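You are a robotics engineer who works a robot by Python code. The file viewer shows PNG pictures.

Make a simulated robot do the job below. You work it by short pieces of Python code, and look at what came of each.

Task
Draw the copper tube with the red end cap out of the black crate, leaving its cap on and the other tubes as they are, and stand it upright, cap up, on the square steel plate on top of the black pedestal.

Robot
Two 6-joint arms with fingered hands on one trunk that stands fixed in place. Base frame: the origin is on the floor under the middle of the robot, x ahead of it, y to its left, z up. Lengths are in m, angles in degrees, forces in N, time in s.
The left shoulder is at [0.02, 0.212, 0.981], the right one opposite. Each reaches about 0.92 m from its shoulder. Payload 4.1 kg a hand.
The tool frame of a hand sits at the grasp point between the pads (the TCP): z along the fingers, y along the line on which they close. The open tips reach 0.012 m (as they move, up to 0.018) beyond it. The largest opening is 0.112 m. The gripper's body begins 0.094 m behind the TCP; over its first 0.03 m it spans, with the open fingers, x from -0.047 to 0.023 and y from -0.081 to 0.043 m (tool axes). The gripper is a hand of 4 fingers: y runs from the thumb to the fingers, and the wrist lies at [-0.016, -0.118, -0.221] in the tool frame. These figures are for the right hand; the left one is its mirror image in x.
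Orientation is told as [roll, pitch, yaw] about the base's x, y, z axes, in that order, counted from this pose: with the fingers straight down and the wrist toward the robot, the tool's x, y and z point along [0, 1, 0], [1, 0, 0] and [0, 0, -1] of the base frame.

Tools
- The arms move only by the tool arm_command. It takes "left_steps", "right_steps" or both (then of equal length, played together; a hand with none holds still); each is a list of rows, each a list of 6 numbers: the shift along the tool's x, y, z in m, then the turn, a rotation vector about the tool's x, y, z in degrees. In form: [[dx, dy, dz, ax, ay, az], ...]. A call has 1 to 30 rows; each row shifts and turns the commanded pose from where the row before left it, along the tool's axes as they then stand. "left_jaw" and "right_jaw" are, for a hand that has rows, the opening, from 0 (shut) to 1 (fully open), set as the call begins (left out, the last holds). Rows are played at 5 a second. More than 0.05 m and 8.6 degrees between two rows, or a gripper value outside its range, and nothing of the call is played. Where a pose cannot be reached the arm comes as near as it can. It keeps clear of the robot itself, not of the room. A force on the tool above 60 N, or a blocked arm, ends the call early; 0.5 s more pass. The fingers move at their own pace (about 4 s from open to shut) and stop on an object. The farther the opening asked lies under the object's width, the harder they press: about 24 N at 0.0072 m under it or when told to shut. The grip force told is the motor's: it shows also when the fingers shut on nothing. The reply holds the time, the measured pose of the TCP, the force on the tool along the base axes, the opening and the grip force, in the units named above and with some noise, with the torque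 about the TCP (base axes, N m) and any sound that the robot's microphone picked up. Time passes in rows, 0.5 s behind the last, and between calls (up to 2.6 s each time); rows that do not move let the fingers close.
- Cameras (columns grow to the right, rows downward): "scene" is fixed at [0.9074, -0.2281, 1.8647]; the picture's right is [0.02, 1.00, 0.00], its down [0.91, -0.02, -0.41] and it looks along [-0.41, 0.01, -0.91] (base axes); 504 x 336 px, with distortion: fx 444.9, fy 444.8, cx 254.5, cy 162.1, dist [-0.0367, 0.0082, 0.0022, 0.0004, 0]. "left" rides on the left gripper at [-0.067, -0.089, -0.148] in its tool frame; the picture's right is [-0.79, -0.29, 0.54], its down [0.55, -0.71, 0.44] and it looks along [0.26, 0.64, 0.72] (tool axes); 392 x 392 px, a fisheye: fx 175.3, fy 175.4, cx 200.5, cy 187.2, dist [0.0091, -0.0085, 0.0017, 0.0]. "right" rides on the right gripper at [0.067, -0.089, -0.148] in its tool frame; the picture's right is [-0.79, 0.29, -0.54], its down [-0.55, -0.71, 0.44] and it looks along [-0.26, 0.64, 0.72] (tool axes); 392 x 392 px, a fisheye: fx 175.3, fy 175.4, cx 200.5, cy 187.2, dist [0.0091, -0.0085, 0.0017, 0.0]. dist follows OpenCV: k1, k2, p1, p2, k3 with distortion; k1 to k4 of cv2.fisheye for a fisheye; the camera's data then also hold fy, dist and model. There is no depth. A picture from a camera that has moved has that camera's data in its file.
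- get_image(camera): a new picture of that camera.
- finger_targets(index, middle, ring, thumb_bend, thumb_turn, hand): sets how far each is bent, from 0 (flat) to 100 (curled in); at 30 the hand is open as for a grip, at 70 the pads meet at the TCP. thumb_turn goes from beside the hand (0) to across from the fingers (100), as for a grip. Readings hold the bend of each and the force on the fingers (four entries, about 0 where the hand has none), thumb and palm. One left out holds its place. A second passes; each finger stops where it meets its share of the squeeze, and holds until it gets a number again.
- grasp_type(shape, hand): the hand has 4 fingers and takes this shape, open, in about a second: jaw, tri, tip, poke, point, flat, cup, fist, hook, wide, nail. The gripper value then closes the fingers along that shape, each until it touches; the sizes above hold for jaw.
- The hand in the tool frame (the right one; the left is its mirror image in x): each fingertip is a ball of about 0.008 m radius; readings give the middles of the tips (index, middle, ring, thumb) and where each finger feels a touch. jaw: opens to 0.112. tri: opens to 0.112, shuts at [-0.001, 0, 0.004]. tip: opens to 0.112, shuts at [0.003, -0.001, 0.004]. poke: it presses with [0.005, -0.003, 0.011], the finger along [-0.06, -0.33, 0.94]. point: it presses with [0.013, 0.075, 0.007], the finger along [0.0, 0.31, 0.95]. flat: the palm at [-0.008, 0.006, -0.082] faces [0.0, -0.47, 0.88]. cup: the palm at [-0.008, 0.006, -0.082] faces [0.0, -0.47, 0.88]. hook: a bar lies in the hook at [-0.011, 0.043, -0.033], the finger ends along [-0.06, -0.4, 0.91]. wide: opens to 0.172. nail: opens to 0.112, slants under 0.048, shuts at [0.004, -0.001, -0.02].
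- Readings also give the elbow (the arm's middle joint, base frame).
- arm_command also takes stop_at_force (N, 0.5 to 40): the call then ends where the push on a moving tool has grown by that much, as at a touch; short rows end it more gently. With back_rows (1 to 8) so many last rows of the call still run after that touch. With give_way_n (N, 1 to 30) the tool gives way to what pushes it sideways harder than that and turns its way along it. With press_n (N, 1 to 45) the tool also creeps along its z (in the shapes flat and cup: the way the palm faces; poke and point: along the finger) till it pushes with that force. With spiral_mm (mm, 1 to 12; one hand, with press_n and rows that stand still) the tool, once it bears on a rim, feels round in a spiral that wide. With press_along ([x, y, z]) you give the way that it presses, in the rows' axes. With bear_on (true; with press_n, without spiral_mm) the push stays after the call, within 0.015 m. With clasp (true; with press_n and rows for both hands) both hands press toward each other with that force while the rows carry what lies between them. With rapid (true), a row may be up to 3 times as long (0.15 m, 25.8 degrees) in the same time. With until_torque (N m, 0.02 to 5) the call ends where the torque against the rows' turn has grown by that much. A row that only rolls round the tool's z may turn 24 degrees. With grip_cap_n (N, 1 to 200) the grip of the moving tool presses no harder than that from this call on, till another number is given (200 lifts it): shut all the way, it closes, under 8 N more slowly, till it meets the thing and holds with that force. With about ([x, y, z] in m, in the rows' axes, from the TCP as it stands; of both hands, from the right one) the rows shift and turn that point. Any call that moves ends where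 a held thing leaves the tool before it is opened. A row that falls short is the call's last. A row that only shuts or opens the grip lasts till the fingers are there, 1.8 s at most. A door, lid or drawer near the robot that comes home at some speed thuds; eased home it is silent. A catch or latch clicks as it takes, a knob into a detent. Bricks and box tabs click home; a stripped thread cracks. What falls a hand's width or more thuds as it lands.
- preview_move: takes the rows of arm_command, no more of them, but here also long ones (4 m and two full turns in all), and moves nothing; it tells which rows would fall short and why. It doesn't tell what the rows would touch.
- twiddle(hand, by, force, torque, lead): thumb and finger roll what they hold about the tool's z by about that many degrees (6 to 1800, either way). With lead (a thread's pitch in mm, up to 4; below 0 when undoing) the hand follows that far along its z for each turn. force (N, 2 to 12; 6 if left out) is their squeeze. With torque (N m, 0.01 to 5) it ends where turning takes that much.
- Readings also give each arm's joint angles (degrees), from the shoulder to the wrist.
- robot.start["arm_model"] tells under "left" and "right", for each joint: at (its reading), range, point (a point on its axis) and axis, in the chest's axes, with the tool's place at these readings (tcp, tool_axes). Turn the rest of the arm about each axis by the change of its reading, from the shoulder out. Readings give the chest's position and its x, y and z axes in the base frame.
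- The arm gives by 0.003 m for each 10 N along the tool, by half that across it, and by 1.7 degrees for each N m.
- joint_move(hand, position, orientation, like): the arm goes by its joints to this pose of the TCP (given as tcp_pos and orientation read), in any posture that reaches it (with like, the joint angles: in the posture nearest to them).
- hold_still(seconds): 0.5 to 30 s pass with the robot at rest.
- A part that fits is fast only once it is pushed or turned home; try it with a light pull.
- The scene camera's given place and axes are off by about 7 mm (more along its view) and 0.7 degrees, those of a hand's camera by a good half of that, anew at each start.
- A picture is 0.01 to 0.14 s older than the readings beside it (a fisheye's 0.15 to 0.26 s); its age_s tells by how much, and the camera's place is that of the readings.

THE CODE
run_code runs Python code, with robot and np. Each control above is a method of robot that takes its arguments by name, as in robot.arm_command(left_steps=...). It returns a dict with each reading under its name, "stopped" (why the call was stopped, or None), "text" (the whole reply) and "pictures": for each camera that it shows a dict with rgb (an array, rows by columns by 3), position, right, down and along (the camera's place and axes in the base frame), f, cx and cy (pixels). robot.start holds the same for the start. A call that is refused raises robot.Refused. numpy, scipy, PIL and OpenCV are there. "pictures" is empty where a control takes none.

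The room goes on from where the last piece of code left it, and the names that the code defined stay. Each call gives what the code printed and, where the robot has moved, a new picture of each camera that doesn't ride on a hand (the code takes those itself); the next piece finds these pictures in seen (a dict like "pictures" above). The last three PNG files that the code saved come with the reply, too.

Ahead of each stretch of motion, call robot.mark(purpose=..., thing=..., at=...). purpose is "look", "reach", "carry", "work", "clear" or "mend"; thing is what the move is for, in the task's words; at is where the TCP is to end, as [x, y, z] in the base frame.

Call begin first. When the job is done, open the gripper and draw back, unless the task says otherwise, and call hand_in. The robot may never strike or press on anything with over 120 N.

Request:
begin()

```text
The code runs in /workdir/runs/start0.
clock: 0.0
left_tcp_pos: [0.3908, 0.0423, 1.2045]
left_orientation: [0.0, -0.1, -20.4]
left_force: [-0.4, -0.3, -0.1]
left_moment: [0.01, 0.02, -0.01]
left_finger_gap: 0.1115
left_grasp_force: 0.2
left_shape: jaw
left_bend: [30.0, 30.0, 30.0, 30.0, 97.0]
left_finger forces: [0.0, 0.1, 0.0, 0.0, 0.0, 0.0]
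left_fingertips: [[-0.0112, 0.063, 0.0038], [0.0113, 0.0645, 0.0043], [0.0332, 0.0642, -0.0006], [0.0007, -0.0641, 0.0021]]
left_joint angles: [-52.4, 6.4, 0.0, 95.1, -33.4, 63.8, 37.0]
left_elbow: [0.0671, 0.2814, 1.3428]
right_tcp_pos: [0.418, -0.4749, 1.1308]
right_orientation: [0.0, 0.0, -20.3]
right_force: [-1.1, 0.1, 0.7]
right_moment: [0.0, -0.05, 0.02]
right_finger_gap: 0.1117
right_grasp_force: 0.1
right_shape: jaw
right_bend: [30.0, 30.0, 30.0, 30.0, 97.0]
right_finger forces: [0.1, 0.1, 0.1, 0.0, 0.1, 0.0]
right_fingertips: [[0.0112, 0.0628, 0.0046], [-0.0113, 0.0641, 0.0048], [-0.034, 0.0636, 0.0001], [-0.0004, -0.0642, 0.0016]]
right_joint angles: [8.4, -4.2, 0.0, 96.5, -30.3, 49.2, 17.5]
right_elbow: [0.0311, -0.342, 1.329]
chest position: [0.0012, -0.0002, 0.9802]
chest axes: [[1.0, 0.0, 0.0], [0.0, 1.0, 0.0], [0.0, 0.0, 1.0]]
at 0 s; pictures: scene
```

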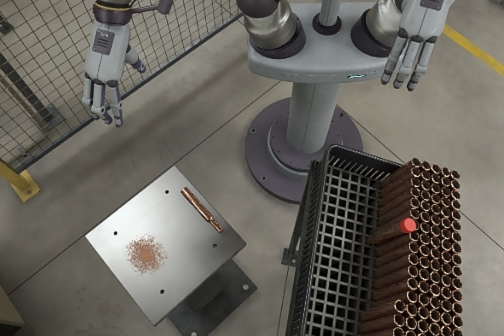

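```python
from PIL import Image
import cv2
print(robot.start.keys())
print(robot.start['arm_model'])
P={}
for c in ['scene','left','right']:
    r=robot.get_image(camera=c)
    p=r['pictures'][c]; P[c]=p
    print(c,{k:v for k,v in p.items() if k!='rgb'})
    im=Image.fromarray(p['rgb']); im.resize((im.width*3,im.height*3),Image.LANCZOS).save(f'{c}.png')
```

```text
dict_keys(['stopped', 'text', 'clock', 'left_tcp_pos', 'left_orientation', 'left_force', 'left_moment', 'left_finger_gap', 'left_grasp_force', 'left_shape', 'left_bend', 'left_finger forces', 'left_fingertips', 'left_joint angles', 'left_elbow', 'right_tcp_pos', 'right_orientation', 'right_force', 'right_moment', 'right_finger_gap', 'right_grasp_force', 'right_shape', 'right_bend', 'right_finger forces', 'right_fingertips', 'right_joint angles', 'right_elbow', 'chest position', 'chest axes', 'pictures', 'arm_model'])
{'left': {'at': [-52.39, 6.4, 0.0, 95.15, -33.43, 63.77, 37.0], 'range': [[-129.0, 129.0], [-84.0, 118.0], [0.0, 0.0], [2.0, 147.0], [-164.0, 164.0], [-115.0, 115.0], [-172.0, 172.0]], 'point': [[0.02, 0.1566, -0.1514], [0.02, 0.2119, 0.0], [0.0276, 0.2407, 0.1076], [0.0674, 0.2796, 0.3647], [0.1255, 0.2148, 0.4072], [0.2853, 0.0988, 0.4448], [0.3248, 0.0842, 0.3889]], 'axis': [[0.0, 0.3429, 0.9394], [0.7921, 0.5733, -0.2093], [0.0, 0.0, 0.0], [0.7921, 0.5733, -0.2093], [-0.598, 0.7977, -0.0781], [0.7284, 0.5815, 0.3623], [-0.5643, 0.2093, 0.7986]], 'slides': [False, False, False, False, False, False, False], 'tcp': [0.3904, 0.0423, 0.2234], 'tool_axes': [[0.3478, 0.9376, 0.0001], [0.9376, -0.3478, 0.0001], [0.0001, 0.0001, -1.0]]}, 'right': {'at': [8.44, -4.21, 0.0, 96.49, -30.35, 49.18, 17.46], 'range': [[-129.0, 129.0], [-84.0, 118.0], [0.0, 0.0], [2.0, 147.0], [-164.0, 164.0], [-115.0, 115.0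], [-172.0, 172.0]], 'point': [[0.02, -0.1566, -0.1514], [0.02, -0.2119, 0.0], [0.0119, -0.249, 0.105], [0.0288, -0.3414, 0.3508], [0.1191, -0.3652, 0.3769], [0.3011, -0.45, 0.3715], [0.3406, -0.4647, 0.3156]], 'axis': [[0.0, 0.3429, -0.9394], [0.1468, 0.9292, 0.3392], [0.0, 0.0, 0.0], [0.1468, 0.9292, 0.3392], [0.9884, -0.1241, -0.0876], [0.1068, 0.9778, -0.1805], [0.5643, -0.2091, -0.7987]], 'slides': [False, False, False, False, False, False, False], 'tcp': [0.4177, -0.4756, 0.1501], 'tool_axes': [[0.3475, 0.9377, 0.0], [0.9377, -0.3475, 0.0], [0.0, 0.0, -1.0]]}}
scene {'position': array([ 0.9074, -0.2281,  1.8647]), 'right': array([0.0214, 0.9998, 0.    ]), 'down': array([ 0.913 , -0.0195, -0.4075]), 'along': array([-0.4074,  0.0087, -0.9132]), 'f': 444.9, 'cx': 254.5, 'cy': 162.1, 'fy': 444.8, 'dist': array([-0.0367,  0.0082,  0.0022,  0.0004,  0.    ]), 'model': 'radial', 'age_s': 0.078}
left {'position': array([0.285 , 0.0097, 1.3526]), 'right': array([-0.543 , -0.6436, -0.5395]), 'down': array([-0.4735,  0.7652, -0.4362]), 'along': array([ 0.6935,  0.0186, -0.7202]), 'f': 175.3, 'cx': 200.5, 'cy': 187.2, 'fy': 175.4, 'dist': array([ 0.0091, -0.0085,  0.0017,  0.    ]), 'model': 'fisheye', 'age_s': 0.215}
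right {'position': array([ 0.3562, -0.3809,  1.2785]), 'right': array([-0.0073, -0.842 ,  0.5393]), 'down': array([-0.8583, -0.2715, -0.4355]), 'along': array([ 0.513 , -0.4661, -0.7208]), 'f': 175.3, 'cx': 200.5, 'cy': 187.2, 'fy': 175.4, 'dist': array([ 0.0091, -0.0085,  0.0017,  0.    ]), 'model': 'fisheye', 'age_s': 0.172}
at 0 s; pictures: scene.png, left.png, right.png
```

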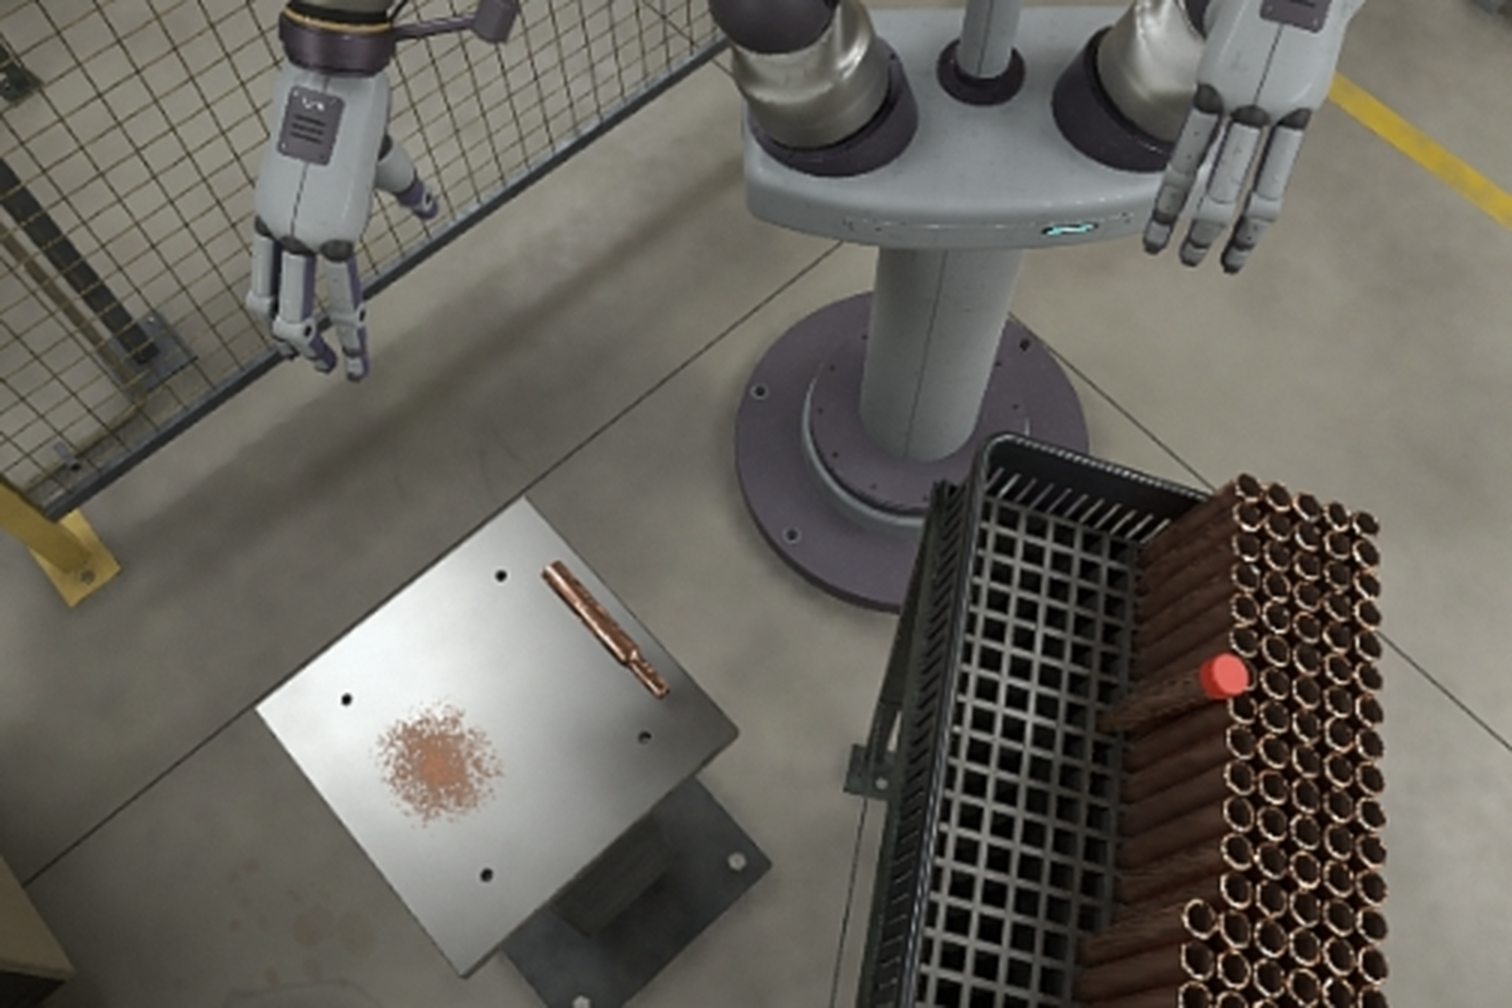

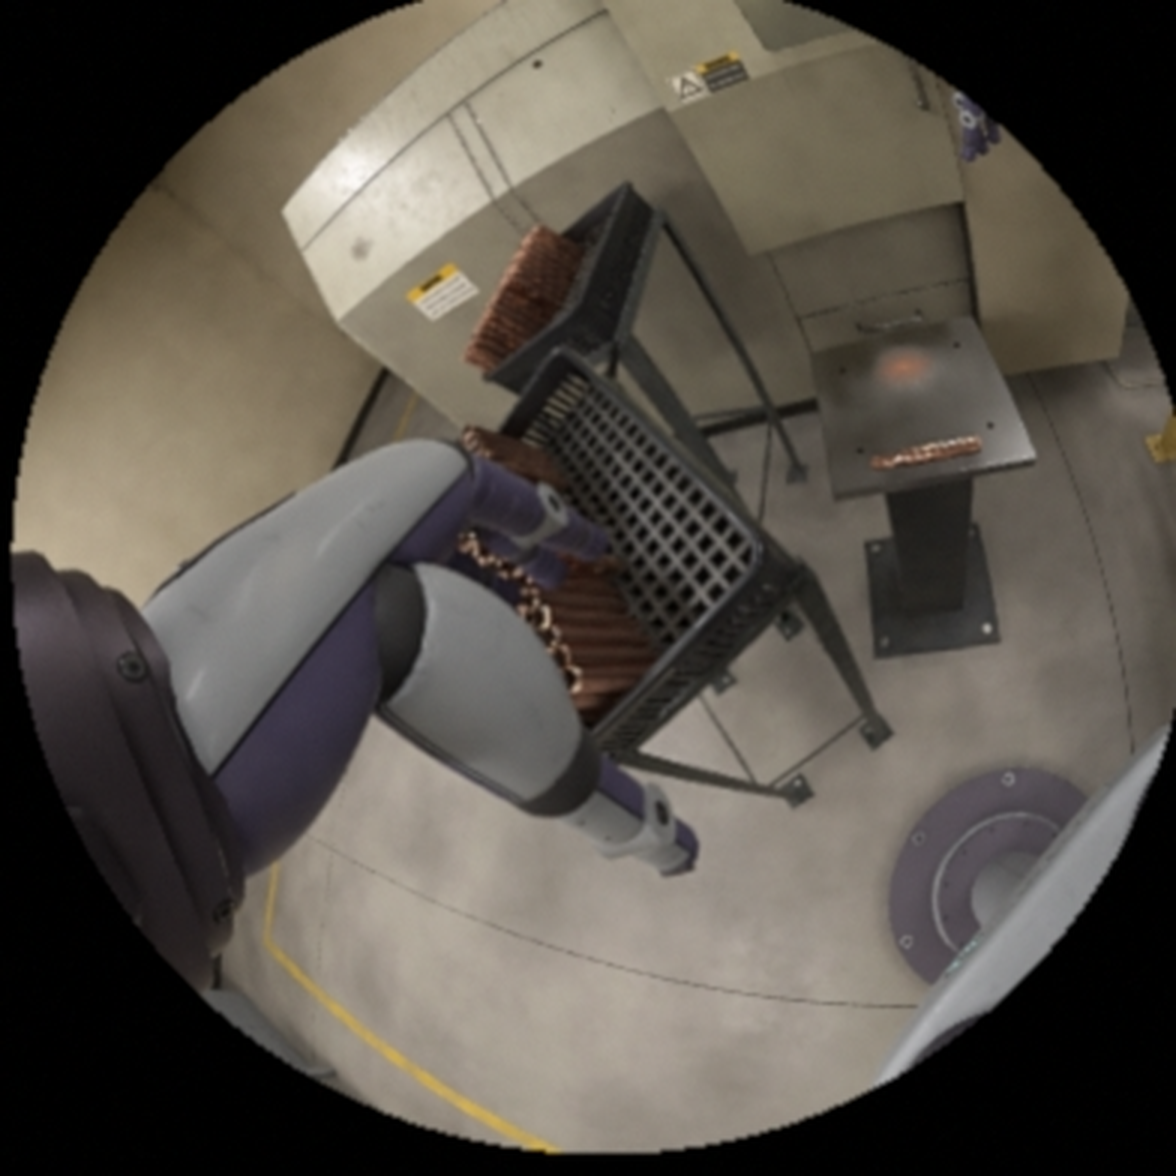

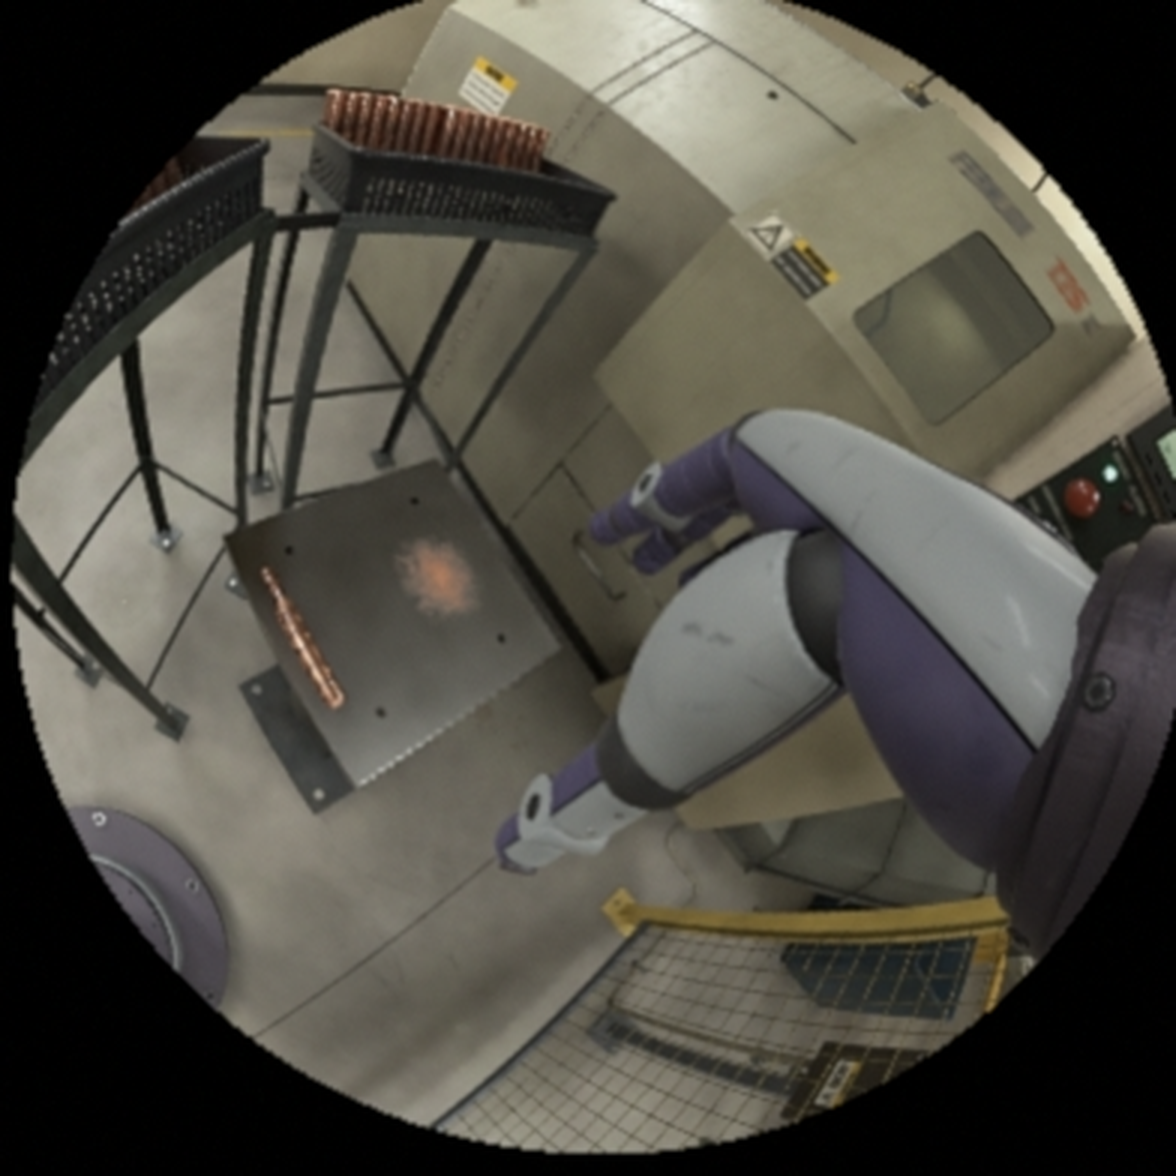

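```python
from scipy.spatial.transform import Rotation as Rot
def ray(p,u,v):
    K=np.array([[p['f'],0,p['cx']],[0,p.get('fy',p['f']),p['cy']],[0,0,1.]])
    pt=np.array([[[u,v]]],float)
    if p.get('model')=='fisheye':
        xd=np.array([(u-p['cx'])/p['f'],(v-p['cy'])/p['fy']]); td=np.linalg.norm(xd); t=td; k=p['dist']
        for i in range(30):
            t=t-(t*(1+k[0]*t**2+k[1]*t**4+k[2]*t**6+k[3]*t**8)-td)/(1+3*k[0]*t**2+5*k[1]*t**4+7*k[2]*t**6)
        d=np.array([*(xd/max(td,1e-9)*np.sin(t)),np.cos(t)])
    else:
        x=cv2.undistortPoints(pt,K,np.array(p['dist']))[0,0]; d=np.array([x[0],x[1],1.])
    d=d[0]*np.array(p['right'])+d[1]*np.array(p['down'])+d[2]*np.array(p['along'])
    return np.array(p['position']),d/np.linalg.norm(d)
def proj(p,X):
    d=np.array(X,float)-p['position']; c=np.array([d@p['right'],d@p['down'],d@p['along']])
    k=p['dist']
    if p.get('model')=='fisheye':
        r=np.hypot(c[0],c[1]); t=np.arctan2(r,c[2]); td=t*(1+k[0]*t**2+k[1]*t**4+k[2]*t**6+k[3]*t**8)
        return np.array([p['cx']+p['f']*td*c[0]/r,p['cy']+p['fy']*td*c[1]/r])
    K=np.array([[p['f'],0,p['cx']],[0,p['fy'],p['cy']],[0,0,1.]])
    return cv2.projectPoints(c[None],np.zeros(3),np.zeros(3),K,np.array(k))[0][0,0]
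def tri(obs):
    A=np.zeros((3,3));b=np.zeros(3);R=[]
    for p,u,v in obs:
        o,d=ray(p,u,v); M=np.eye(3)-np.outer(d,d); A+=M;b+=M@o;R.append((o,M))
    X=np.linalg.solve(A,b)
    return X,[round(float(np.linalg.norm(M@(X-o))),4) for o,M in R]
def onz(p,u,v,z):
    o,d=ray(p,u,v); return o+d*(z-o[2])/d[2]
def s3(u,v): return ((u+.5)/3-.5,(v+.5)/3-.5)
def crop(p,x0,y0,x1,y1,s,name,gam=1.0):
    a=p['rgb'][y0:y1,x0:x1].astype(float)/255
    im=Image.fromarray((a**gam*255).astype(np.uint8)); im.resize((im.width*s,im.height*s),Image.BICUBIC).save(name)
np.set_printoptions(precision=4,suppress=True)
S,L,R=P['scene'],P['left'],P['right']
pts={'h1':((501,576),(990,425),(381,712)),'h2':((644,737),(860,451),(289,550)),'h3':((486,875),(843,370),(414,501)),'h4':((346,699),(957,345),(501,638)),
'c1':((524,497),(1035,459),(358,785)),'c2':((738,732),(835,494),(229,538)),'c3':((463,975),(811,353),(441,459)),'c4':((256,709),(972,318),(561,648))}
for k,(a,b,c) in pts.items():
    print(k,*tri([(S,*s3(*a)),(L,*s3(*b)),(R,*s3(*c))]))
print('crate corner',tri([(S,*s3(995,440)),(L,*s3(765,548))]))
crop(S,340,140,480,280,8,'a.png',0.7)
crop(L,130,100,280,270,7,'b.png',0.7)
```

```text
h1 [ 0.4817 -0.4609  0.7362] [0.0058, 0.0049, 0.0028]
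h2 [ 0.6314 -0.3279  0.7373] [0.0049, 0.0061, 0.0037]
h3 [ 0.7439 -0.4564  0.7377] [0.0049, 0.0069, 0.0034]
h4 [ 0.5937 -0.5882  0.7375] [0.0049, 0.005, 0.0012]
c1 [ 0.4024 -0.4457  0.7305] [0.0058, 0.0041, 0.0023]
c2 [ 0.6274 -0.2518  0.7292] [0.0076, 0.0069, 0.0019]
c3 [ 0.8223 -0.474   0.736 ] [0.0069, 0.006, 0.0013]
c4 [ 0.5996 -0.6694  0.732 ] [0.0059, 0.0049, 0.0014]
crate corner (array([ 0.4924, -0.0631,  1.0155]), [0.0077, 0.0077])
at 0 s; pictures: a.png, b.png
```

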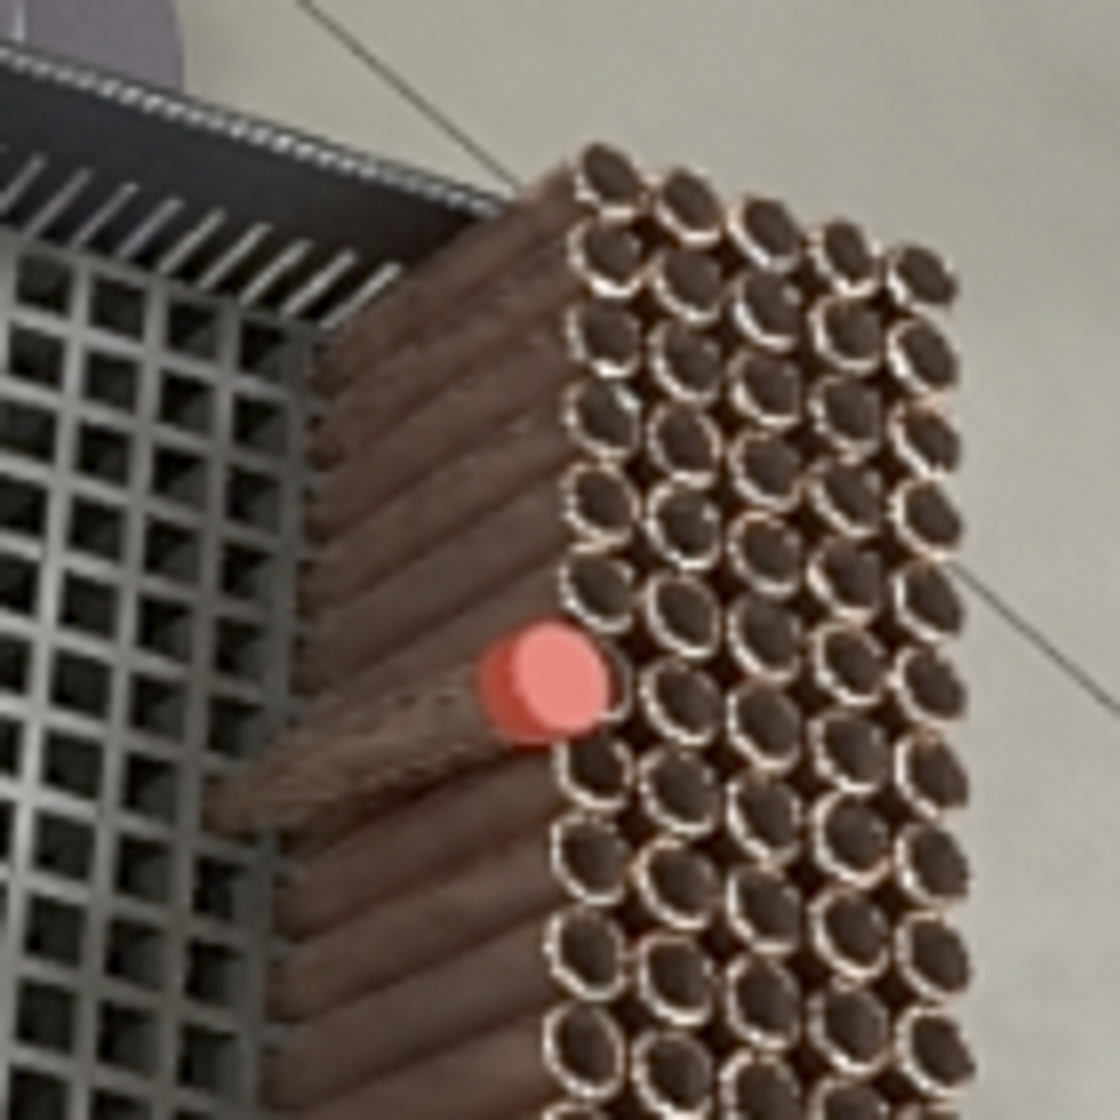

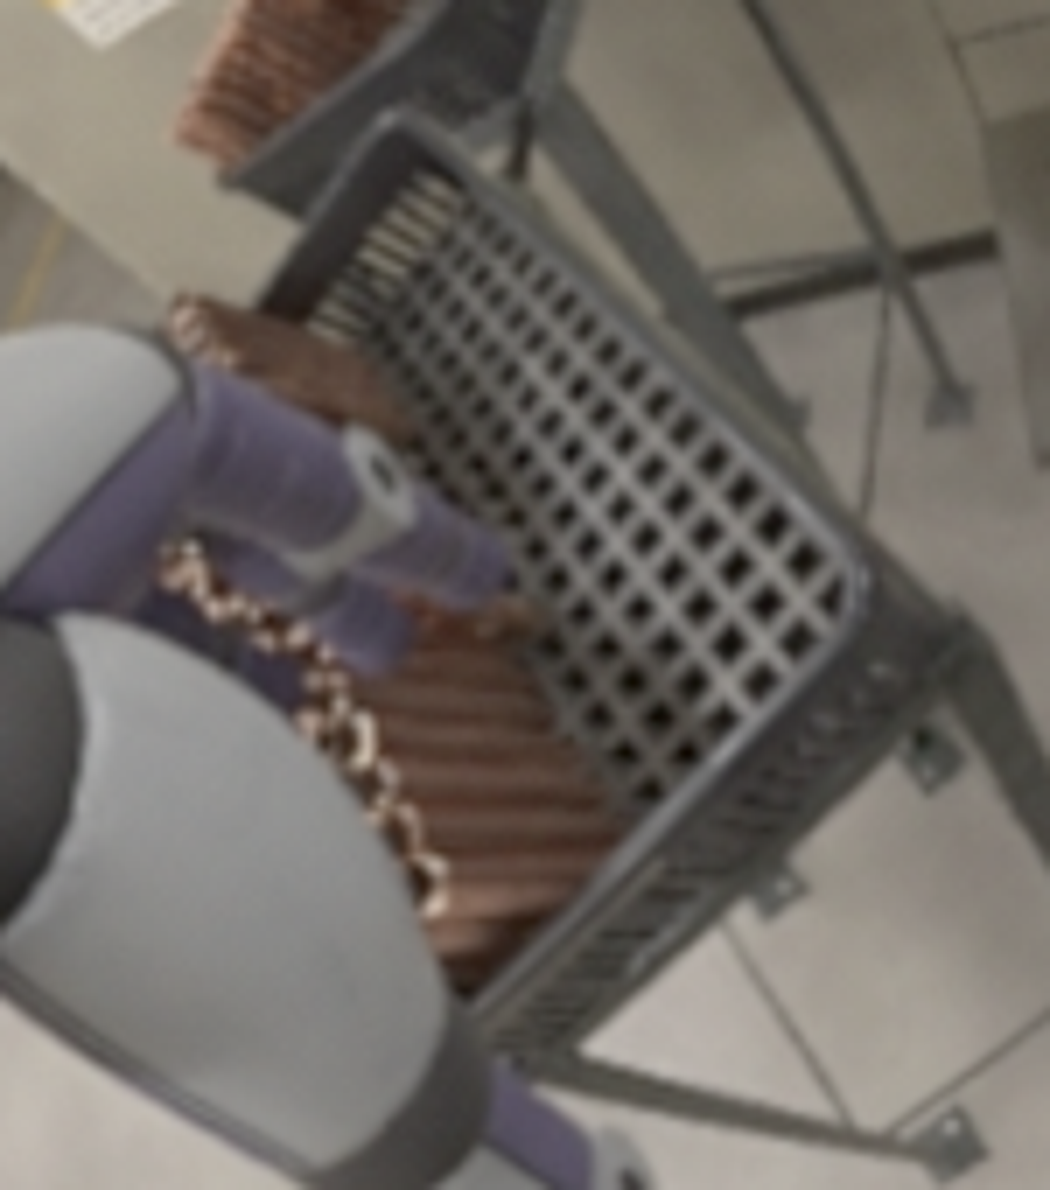

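```python
def avg(c,n=8):
    ps=[robot.get_image(camera=c)['pictures'][c] for i in range(n)]
    p=dict(ps[-1]); p['rgb']=np.mean([q['rgb'].astype(float) for q in ps],0)
    for k in ['position','right','down','along']: p[k]=np.mean([q[k] for q in ps],0)
    return p
S=avg('scene',10);L=avg('left',10);R=avg('right',6)
crop(S,355,200,435,260,14,'a.png',0.55)
crop(S,270,130,480,336,6,'b.png',0.6)
crop(L,140,150,240,260,11,'c.png',0.6)
```

```text
at 0 s; pictures: a.png, b.png, c.png
```

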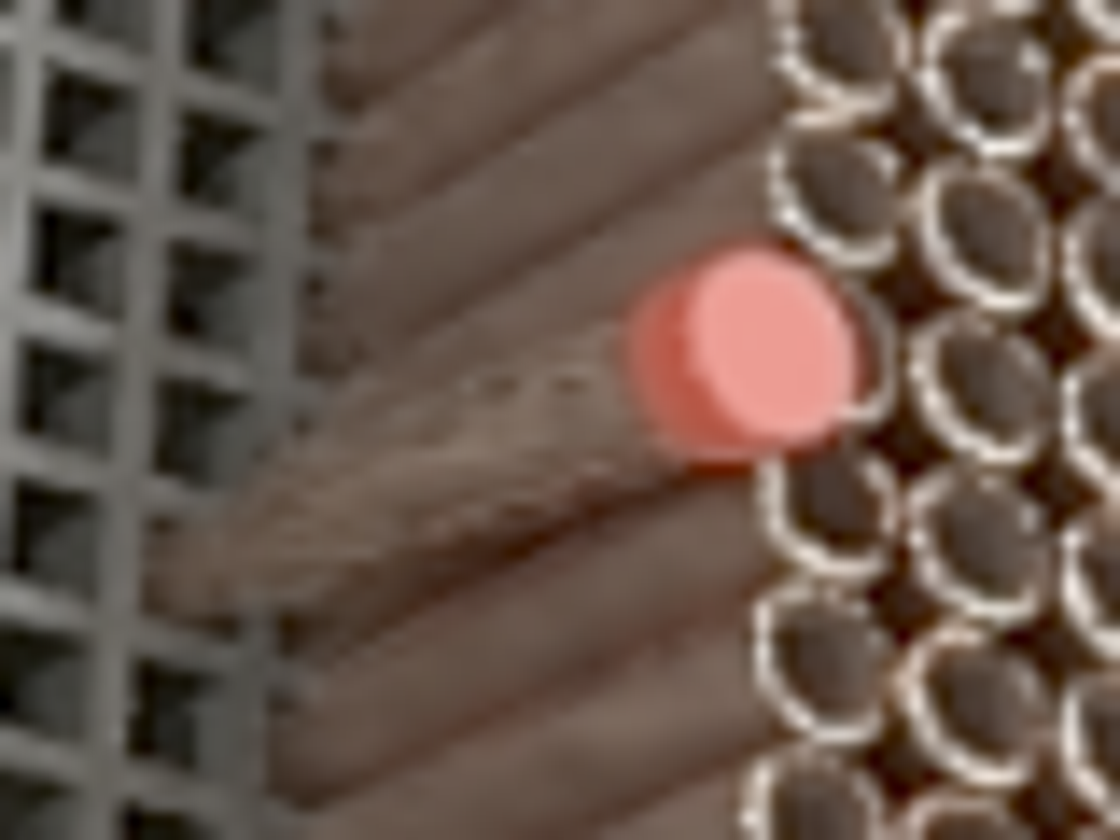

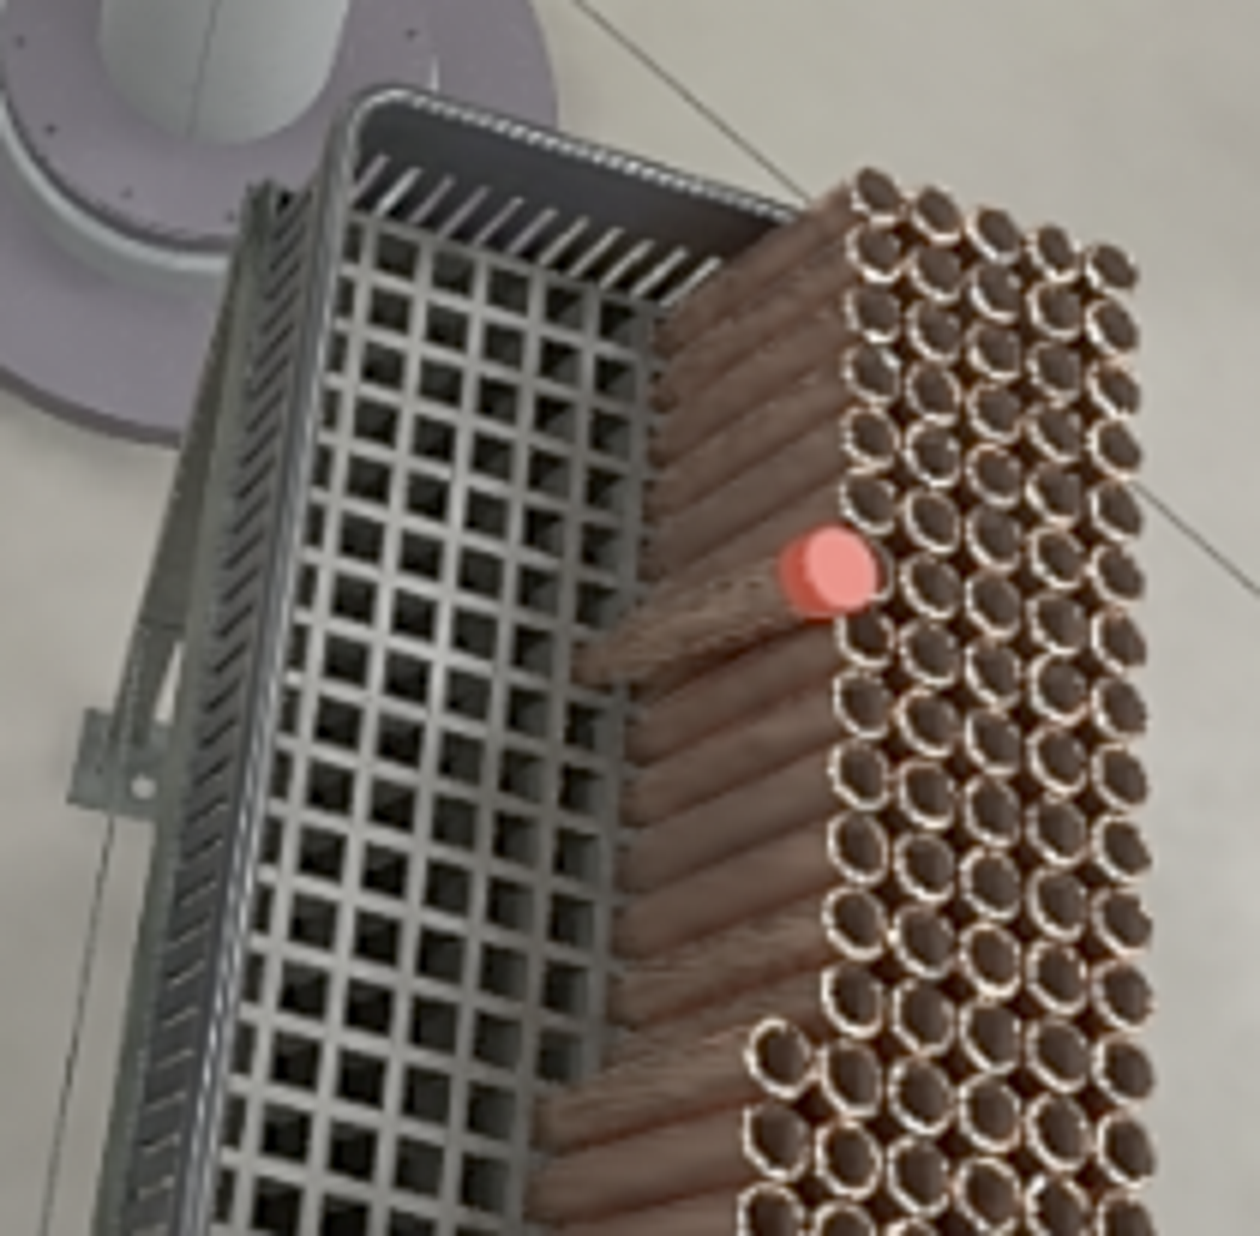

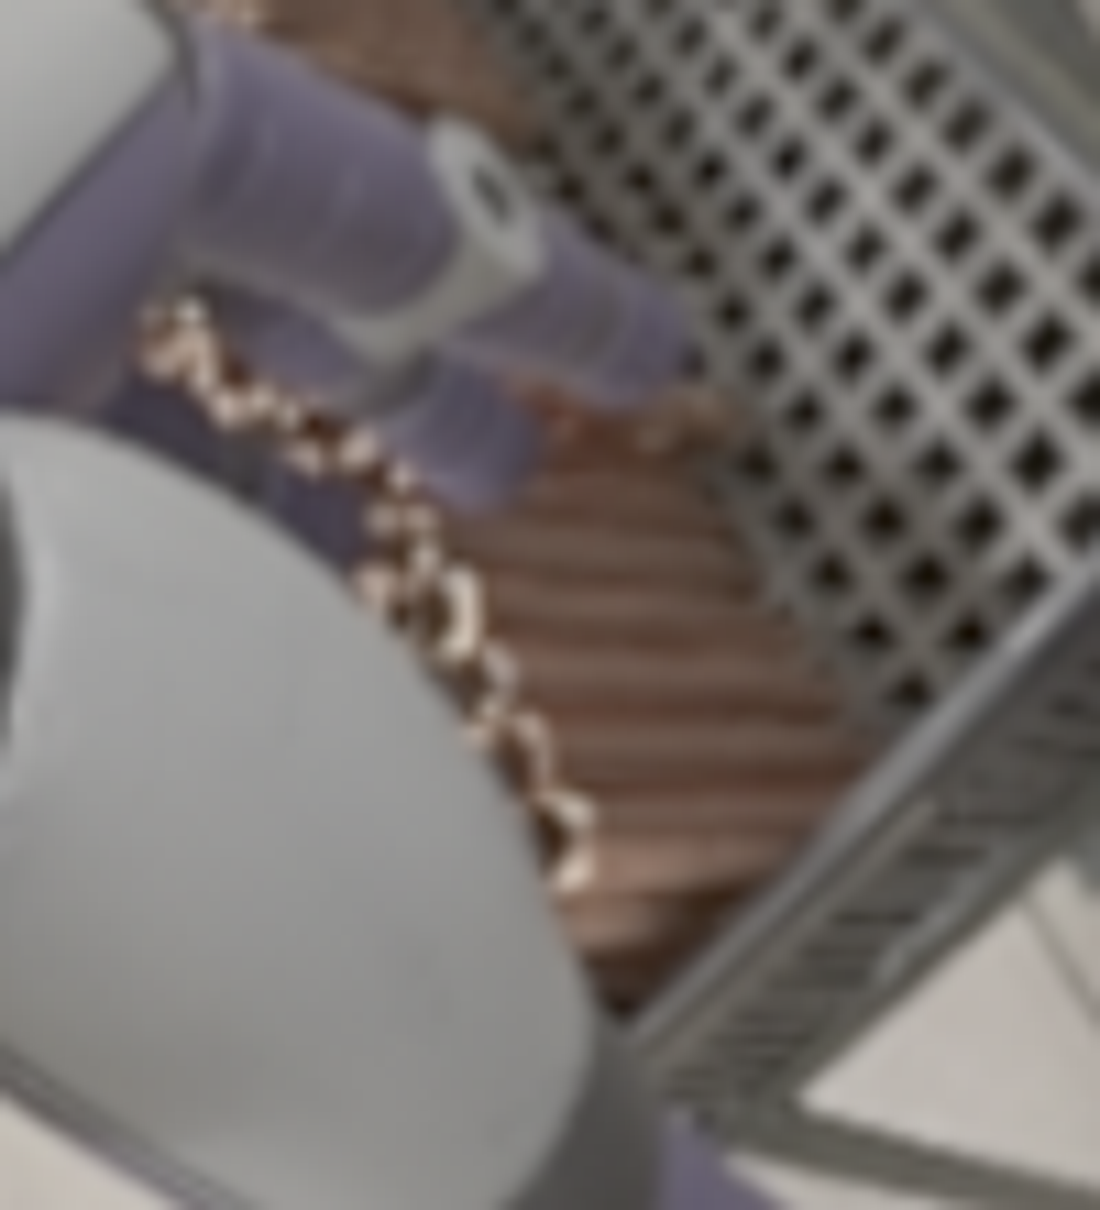

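```python
from scipy import ndimage as ndi
def up(p,x0,y0,x1,y1,s):
    a=p['rgb'][y0:y1,x0:x1].astype(np.float32)
    return cv2.resize(a,None,fx=s,fy=s,interpolation=cv2.INTER_CUBIC)
def cells(p,box,s,sig,name,amin,amax):
    a=up(p,*box,s); g=a.mean(2)
    m=g<ndi.gaussian_filter(g,sig)*1.0
    lab,n=ndi.label(m); out=[]
    vis=(np.clip(a/255,0,1)**0.6*255).astype(np.uint8).copy()
    for i in range(1,n+1):
        yy,xx=np.nonzero(lab==i)
        if amin<len(yy)<amax:
            c=(xx.mean(),yy.mean()); out.append(((c[0]+.5)/s-.5+box[0],(c[1]+.5)/s-.5+box[1]))
            cv2.circle(vis,(int(c[0]),int(c[1])),2,(0,255,0),-1); cv2.putText(vis,str(len(out)-1),(int(c[0])+3,int(c[1])),0,0.45,(255,255,0),1)
    Image.fromarray(vis).save(name); return np.array(out)
cs=cells(S,(300,155,390,336),7,35,'a.png',1200,4000)
cl=cells(L,(175,120,260,222),12,35,'b.png',500,5000)
```

```text
at 0 s; pictures: a.png, b.png
```

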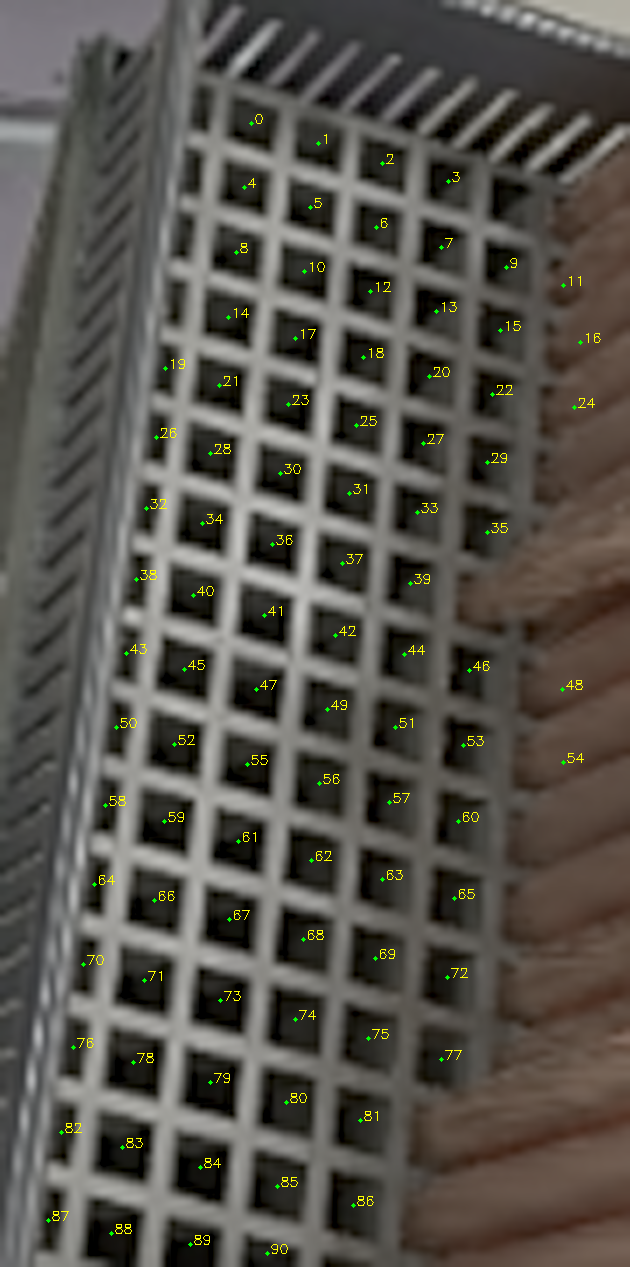

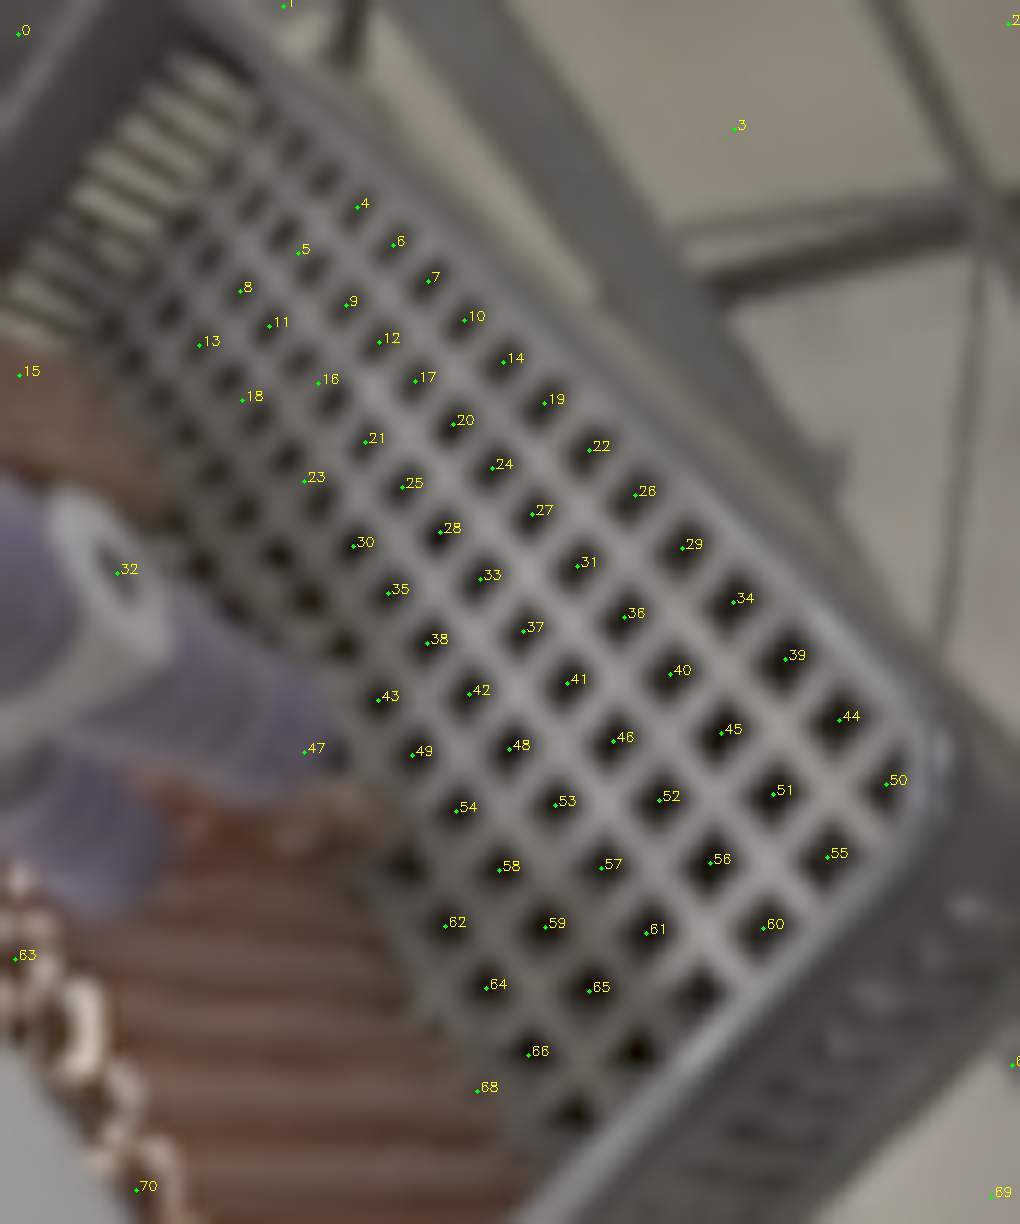

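```python
from scipy.optimize import least_squares
gs={}
rows=[[0,1,2,3],[4,5,6,7],[8,10,12,13],[14,17,18,20],[21,23,25,27],[28,30,31,33],[34,36,37,39],[40,41,42,44],[45,47,49,51],[52,55,56,57],[59,61,62,63],[66,67,68,69],[71,73,74,75],[78,79,80,81],[83,84,85,86]]
for i,r in enumerate(rows):
    for j,k in enumerate(r): gs[(i,j)]=cs[k]
gl={}
for i,r in {2:[66,65,61,56,51,44],3:[64,59,57,52,45,39],4:[62,58,53,46,40,34],5:[None,54,48,41,36,29],6:[None,49,42,37,31,26],7:[None,43,38,33,27,22],8:[None,None,35,28,24,19],9:[None,None,30,25,20,14],10:[None,None,None,21,17,10],11:[None]*4+[12,7],12:[None]*4+[9,6]}.items():
    for n,k in enumerate(r):
        if k is not None: gl[(i,4-n)]=cl[k]
def corr(p,d):
    q=dict(p); Rm=Rot.from_rotvec(d[3:6]).as_matrix(); q['position']=p['position']+d[:3]
    for k in ['right','down','along']: q[k]=Rm@p[k]
    return q
# tube tops in scene (from 6x crop at 270,130): (i,j)
tt={(0,5):(876,194),(0,6):(938,213),(0,7):(997,233),(0,8):(1054,251),(0,9):(1112,268),(1,5):(874,253),(2,5):(872,313),(3,5):(871,373),(4,5):(869,437),(5,5):(867,502),(7,5):(863,636),(8,5):(861,703),(9,5):(859,773),(10,5):(857,846),(11,5):(853,920),(12,5):(850,998),(13,5):(849,1077),(14,5):(846,1158),(13,4):(778,1055),(14,4):(774,1137),(13,6):(919,1096),(13,7):(989,1114),(13,8):(1057,1131),(13,9):(1125,1148),(6,6):(929,585),(6,7):(993,604),(6,8):(1056,622),(6,9):(1118,640)}
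tt={k:((u+.5)/6-.5+270,(v+.5)/6-.5+130) for k,(u,v) in tt.items()}
names=list(pts)
def unpack(x):
    return x[0:3],Rot.from_rotvec(x[3:6]).as_matrix(),x[6],x[7],x[8:14],x[14:20],x[20:26],x[26:].reshape(-1,3)
def res(x):
    o,G,pit,h,ds,dl,dr,X=unpack(x); s,l,r_=corr(S,ds),corr(L,dl),corr(R,dr); e=[]
    for (i,j),uv in gs.items(): e+=list((proj(s,o+G@[(i-6)*pit,(j-4)*pit,0])-uv)/0.4)
    for (i,j),uv in gl.items(): e+=list((proj(l,o+G@[(i-6)*pit,(j-4)*pit,0])-uv)/0.4)
    for (i,j),uv in tt.items(): e+=list((proj(s,o+G@[(i-6)*pit,(j-4)*pit,h])-uv)/0.4)
    for n,Xk in zip(names,X):
        for c,uv in zip((s,l,r_),pts[n]): e+=list((proj(c,Xk)-s3(*uv))/(0.4 if n[0]=='h' else 1.0))
    for d,a,b in((ds,.006,.6),(dl,.003,.35),(dr,.003,.35)): e+=list(d[:3]/a)+list(d[3:]/np.radians(b))
    return np.array(e)
x0=np.r_[0.62,0.05,0.92,-0.2,0,0,0.022,0.12,np.zeros(18),np.concatenate([tri([(c,*s3(*uv)) for c,uv in zip((S,L,R),pts[n])])[0] for n in names])]
sol=least_squares(res,x0,x_scale='jac'); o,G,pit,h,ds,dl,dr,X=unpack(sol.x)
print(o,G,pit,h,sep='\n');print(ds,dl,dr,X,sep='\n');print(np.sqrt(np.mean(sol.fun**2)))
cov=np.linalg.inv(sol.jac.T@sol.jac);print(np.sqrt(np.diag(cov))[:8])
Sc,Lc,Rc=corr(S,ds),corr(L,dl),corr(R,dr)
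capuv=((773+.5)/14-.5+355,(345+.5)/14-.5+200)
oo,d=ray(Sc,*capuv)
for hh in [h,h+.005,h+.01,h+.02,h+.03]:
    t=((o+G[:,2]*hh-oo)@G[:,2])/(d@G[:,2]); Xc=oo+t*d; print(hh,Xc,G.T@(Xc-o),t)
print('sample',onz(Sc,*s3(551,567),X[0,2]+.01),onz(Sc,*s3(663,694),X[0,2]+.01))
crop(S,170,175,235,240,14,'a.png',0.8); crop(R,75,180,125,245,14,'b.png',0.8)
```

```text
[0.6732 0.013  0.9352]
[[ 0.9731  0.2286 -0.027 ]
 [-0.2144  0.9428  0.2554]
 [ 0.0839 -0.2427  0.9665]]
0.0226536138361979
0.13610410343011434
[ 0.002   0.0001 -0.0053 -0.004   0.0107  0.0026]
[-0.0018  0.0007  0.0013  0.0007 -0.0046  0.0009]
[ 0.0013 -0.0007  0.     -0.0003 -0.0031 -0.0043]
[[ 0.4801 -0.4604  0.7449]
 [ 0.6284 -0.3289  0.7463]
 [ 0.74   -0.4558  0.7464]
 [ 0.5911 -0.5864  0.7465]
 [ 0.4016 -0.4454  0.74  ]
 [ 0.6242 -0.2526  0.7385]
 [ 0.8168 -0.4714  0.746 ]
 [ 0.597  -0.6662  0.7415]]
0.801889140833641
[0.0037 0.0032 0.0046 0.005  0.005  0.0045 0.0002 0.0011]
0.13610410343011434 [0.6764 0.061  1.0634] [0.0035 0.0148 0.1361] 0.8783268854505012
0.14110410343011434 [0.6781 0.0589 1.0692] [0.0061 0.0119 0.1411] 0.8719546951213295
0.14610410343011435 [0.6798 0.0568 1.075 ] [0.0087 0.0089 0.1461] 0.8655825047921578
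0.15610410343011433 [0.6831 0.0526 1.0865] [0.0138 0.0029 0.1561] 0.8528381241338144
0.16610410343011434 [0.6865 0.0484 1.0981] [ 0.019  -0.0031  0.1661] 0.8400937434754707
sample [ 0.4763 -0.4141  0.7549] [ 0.5941 -0.3131  0.7549]
at 0 s; pictures: a.png, b.png
```

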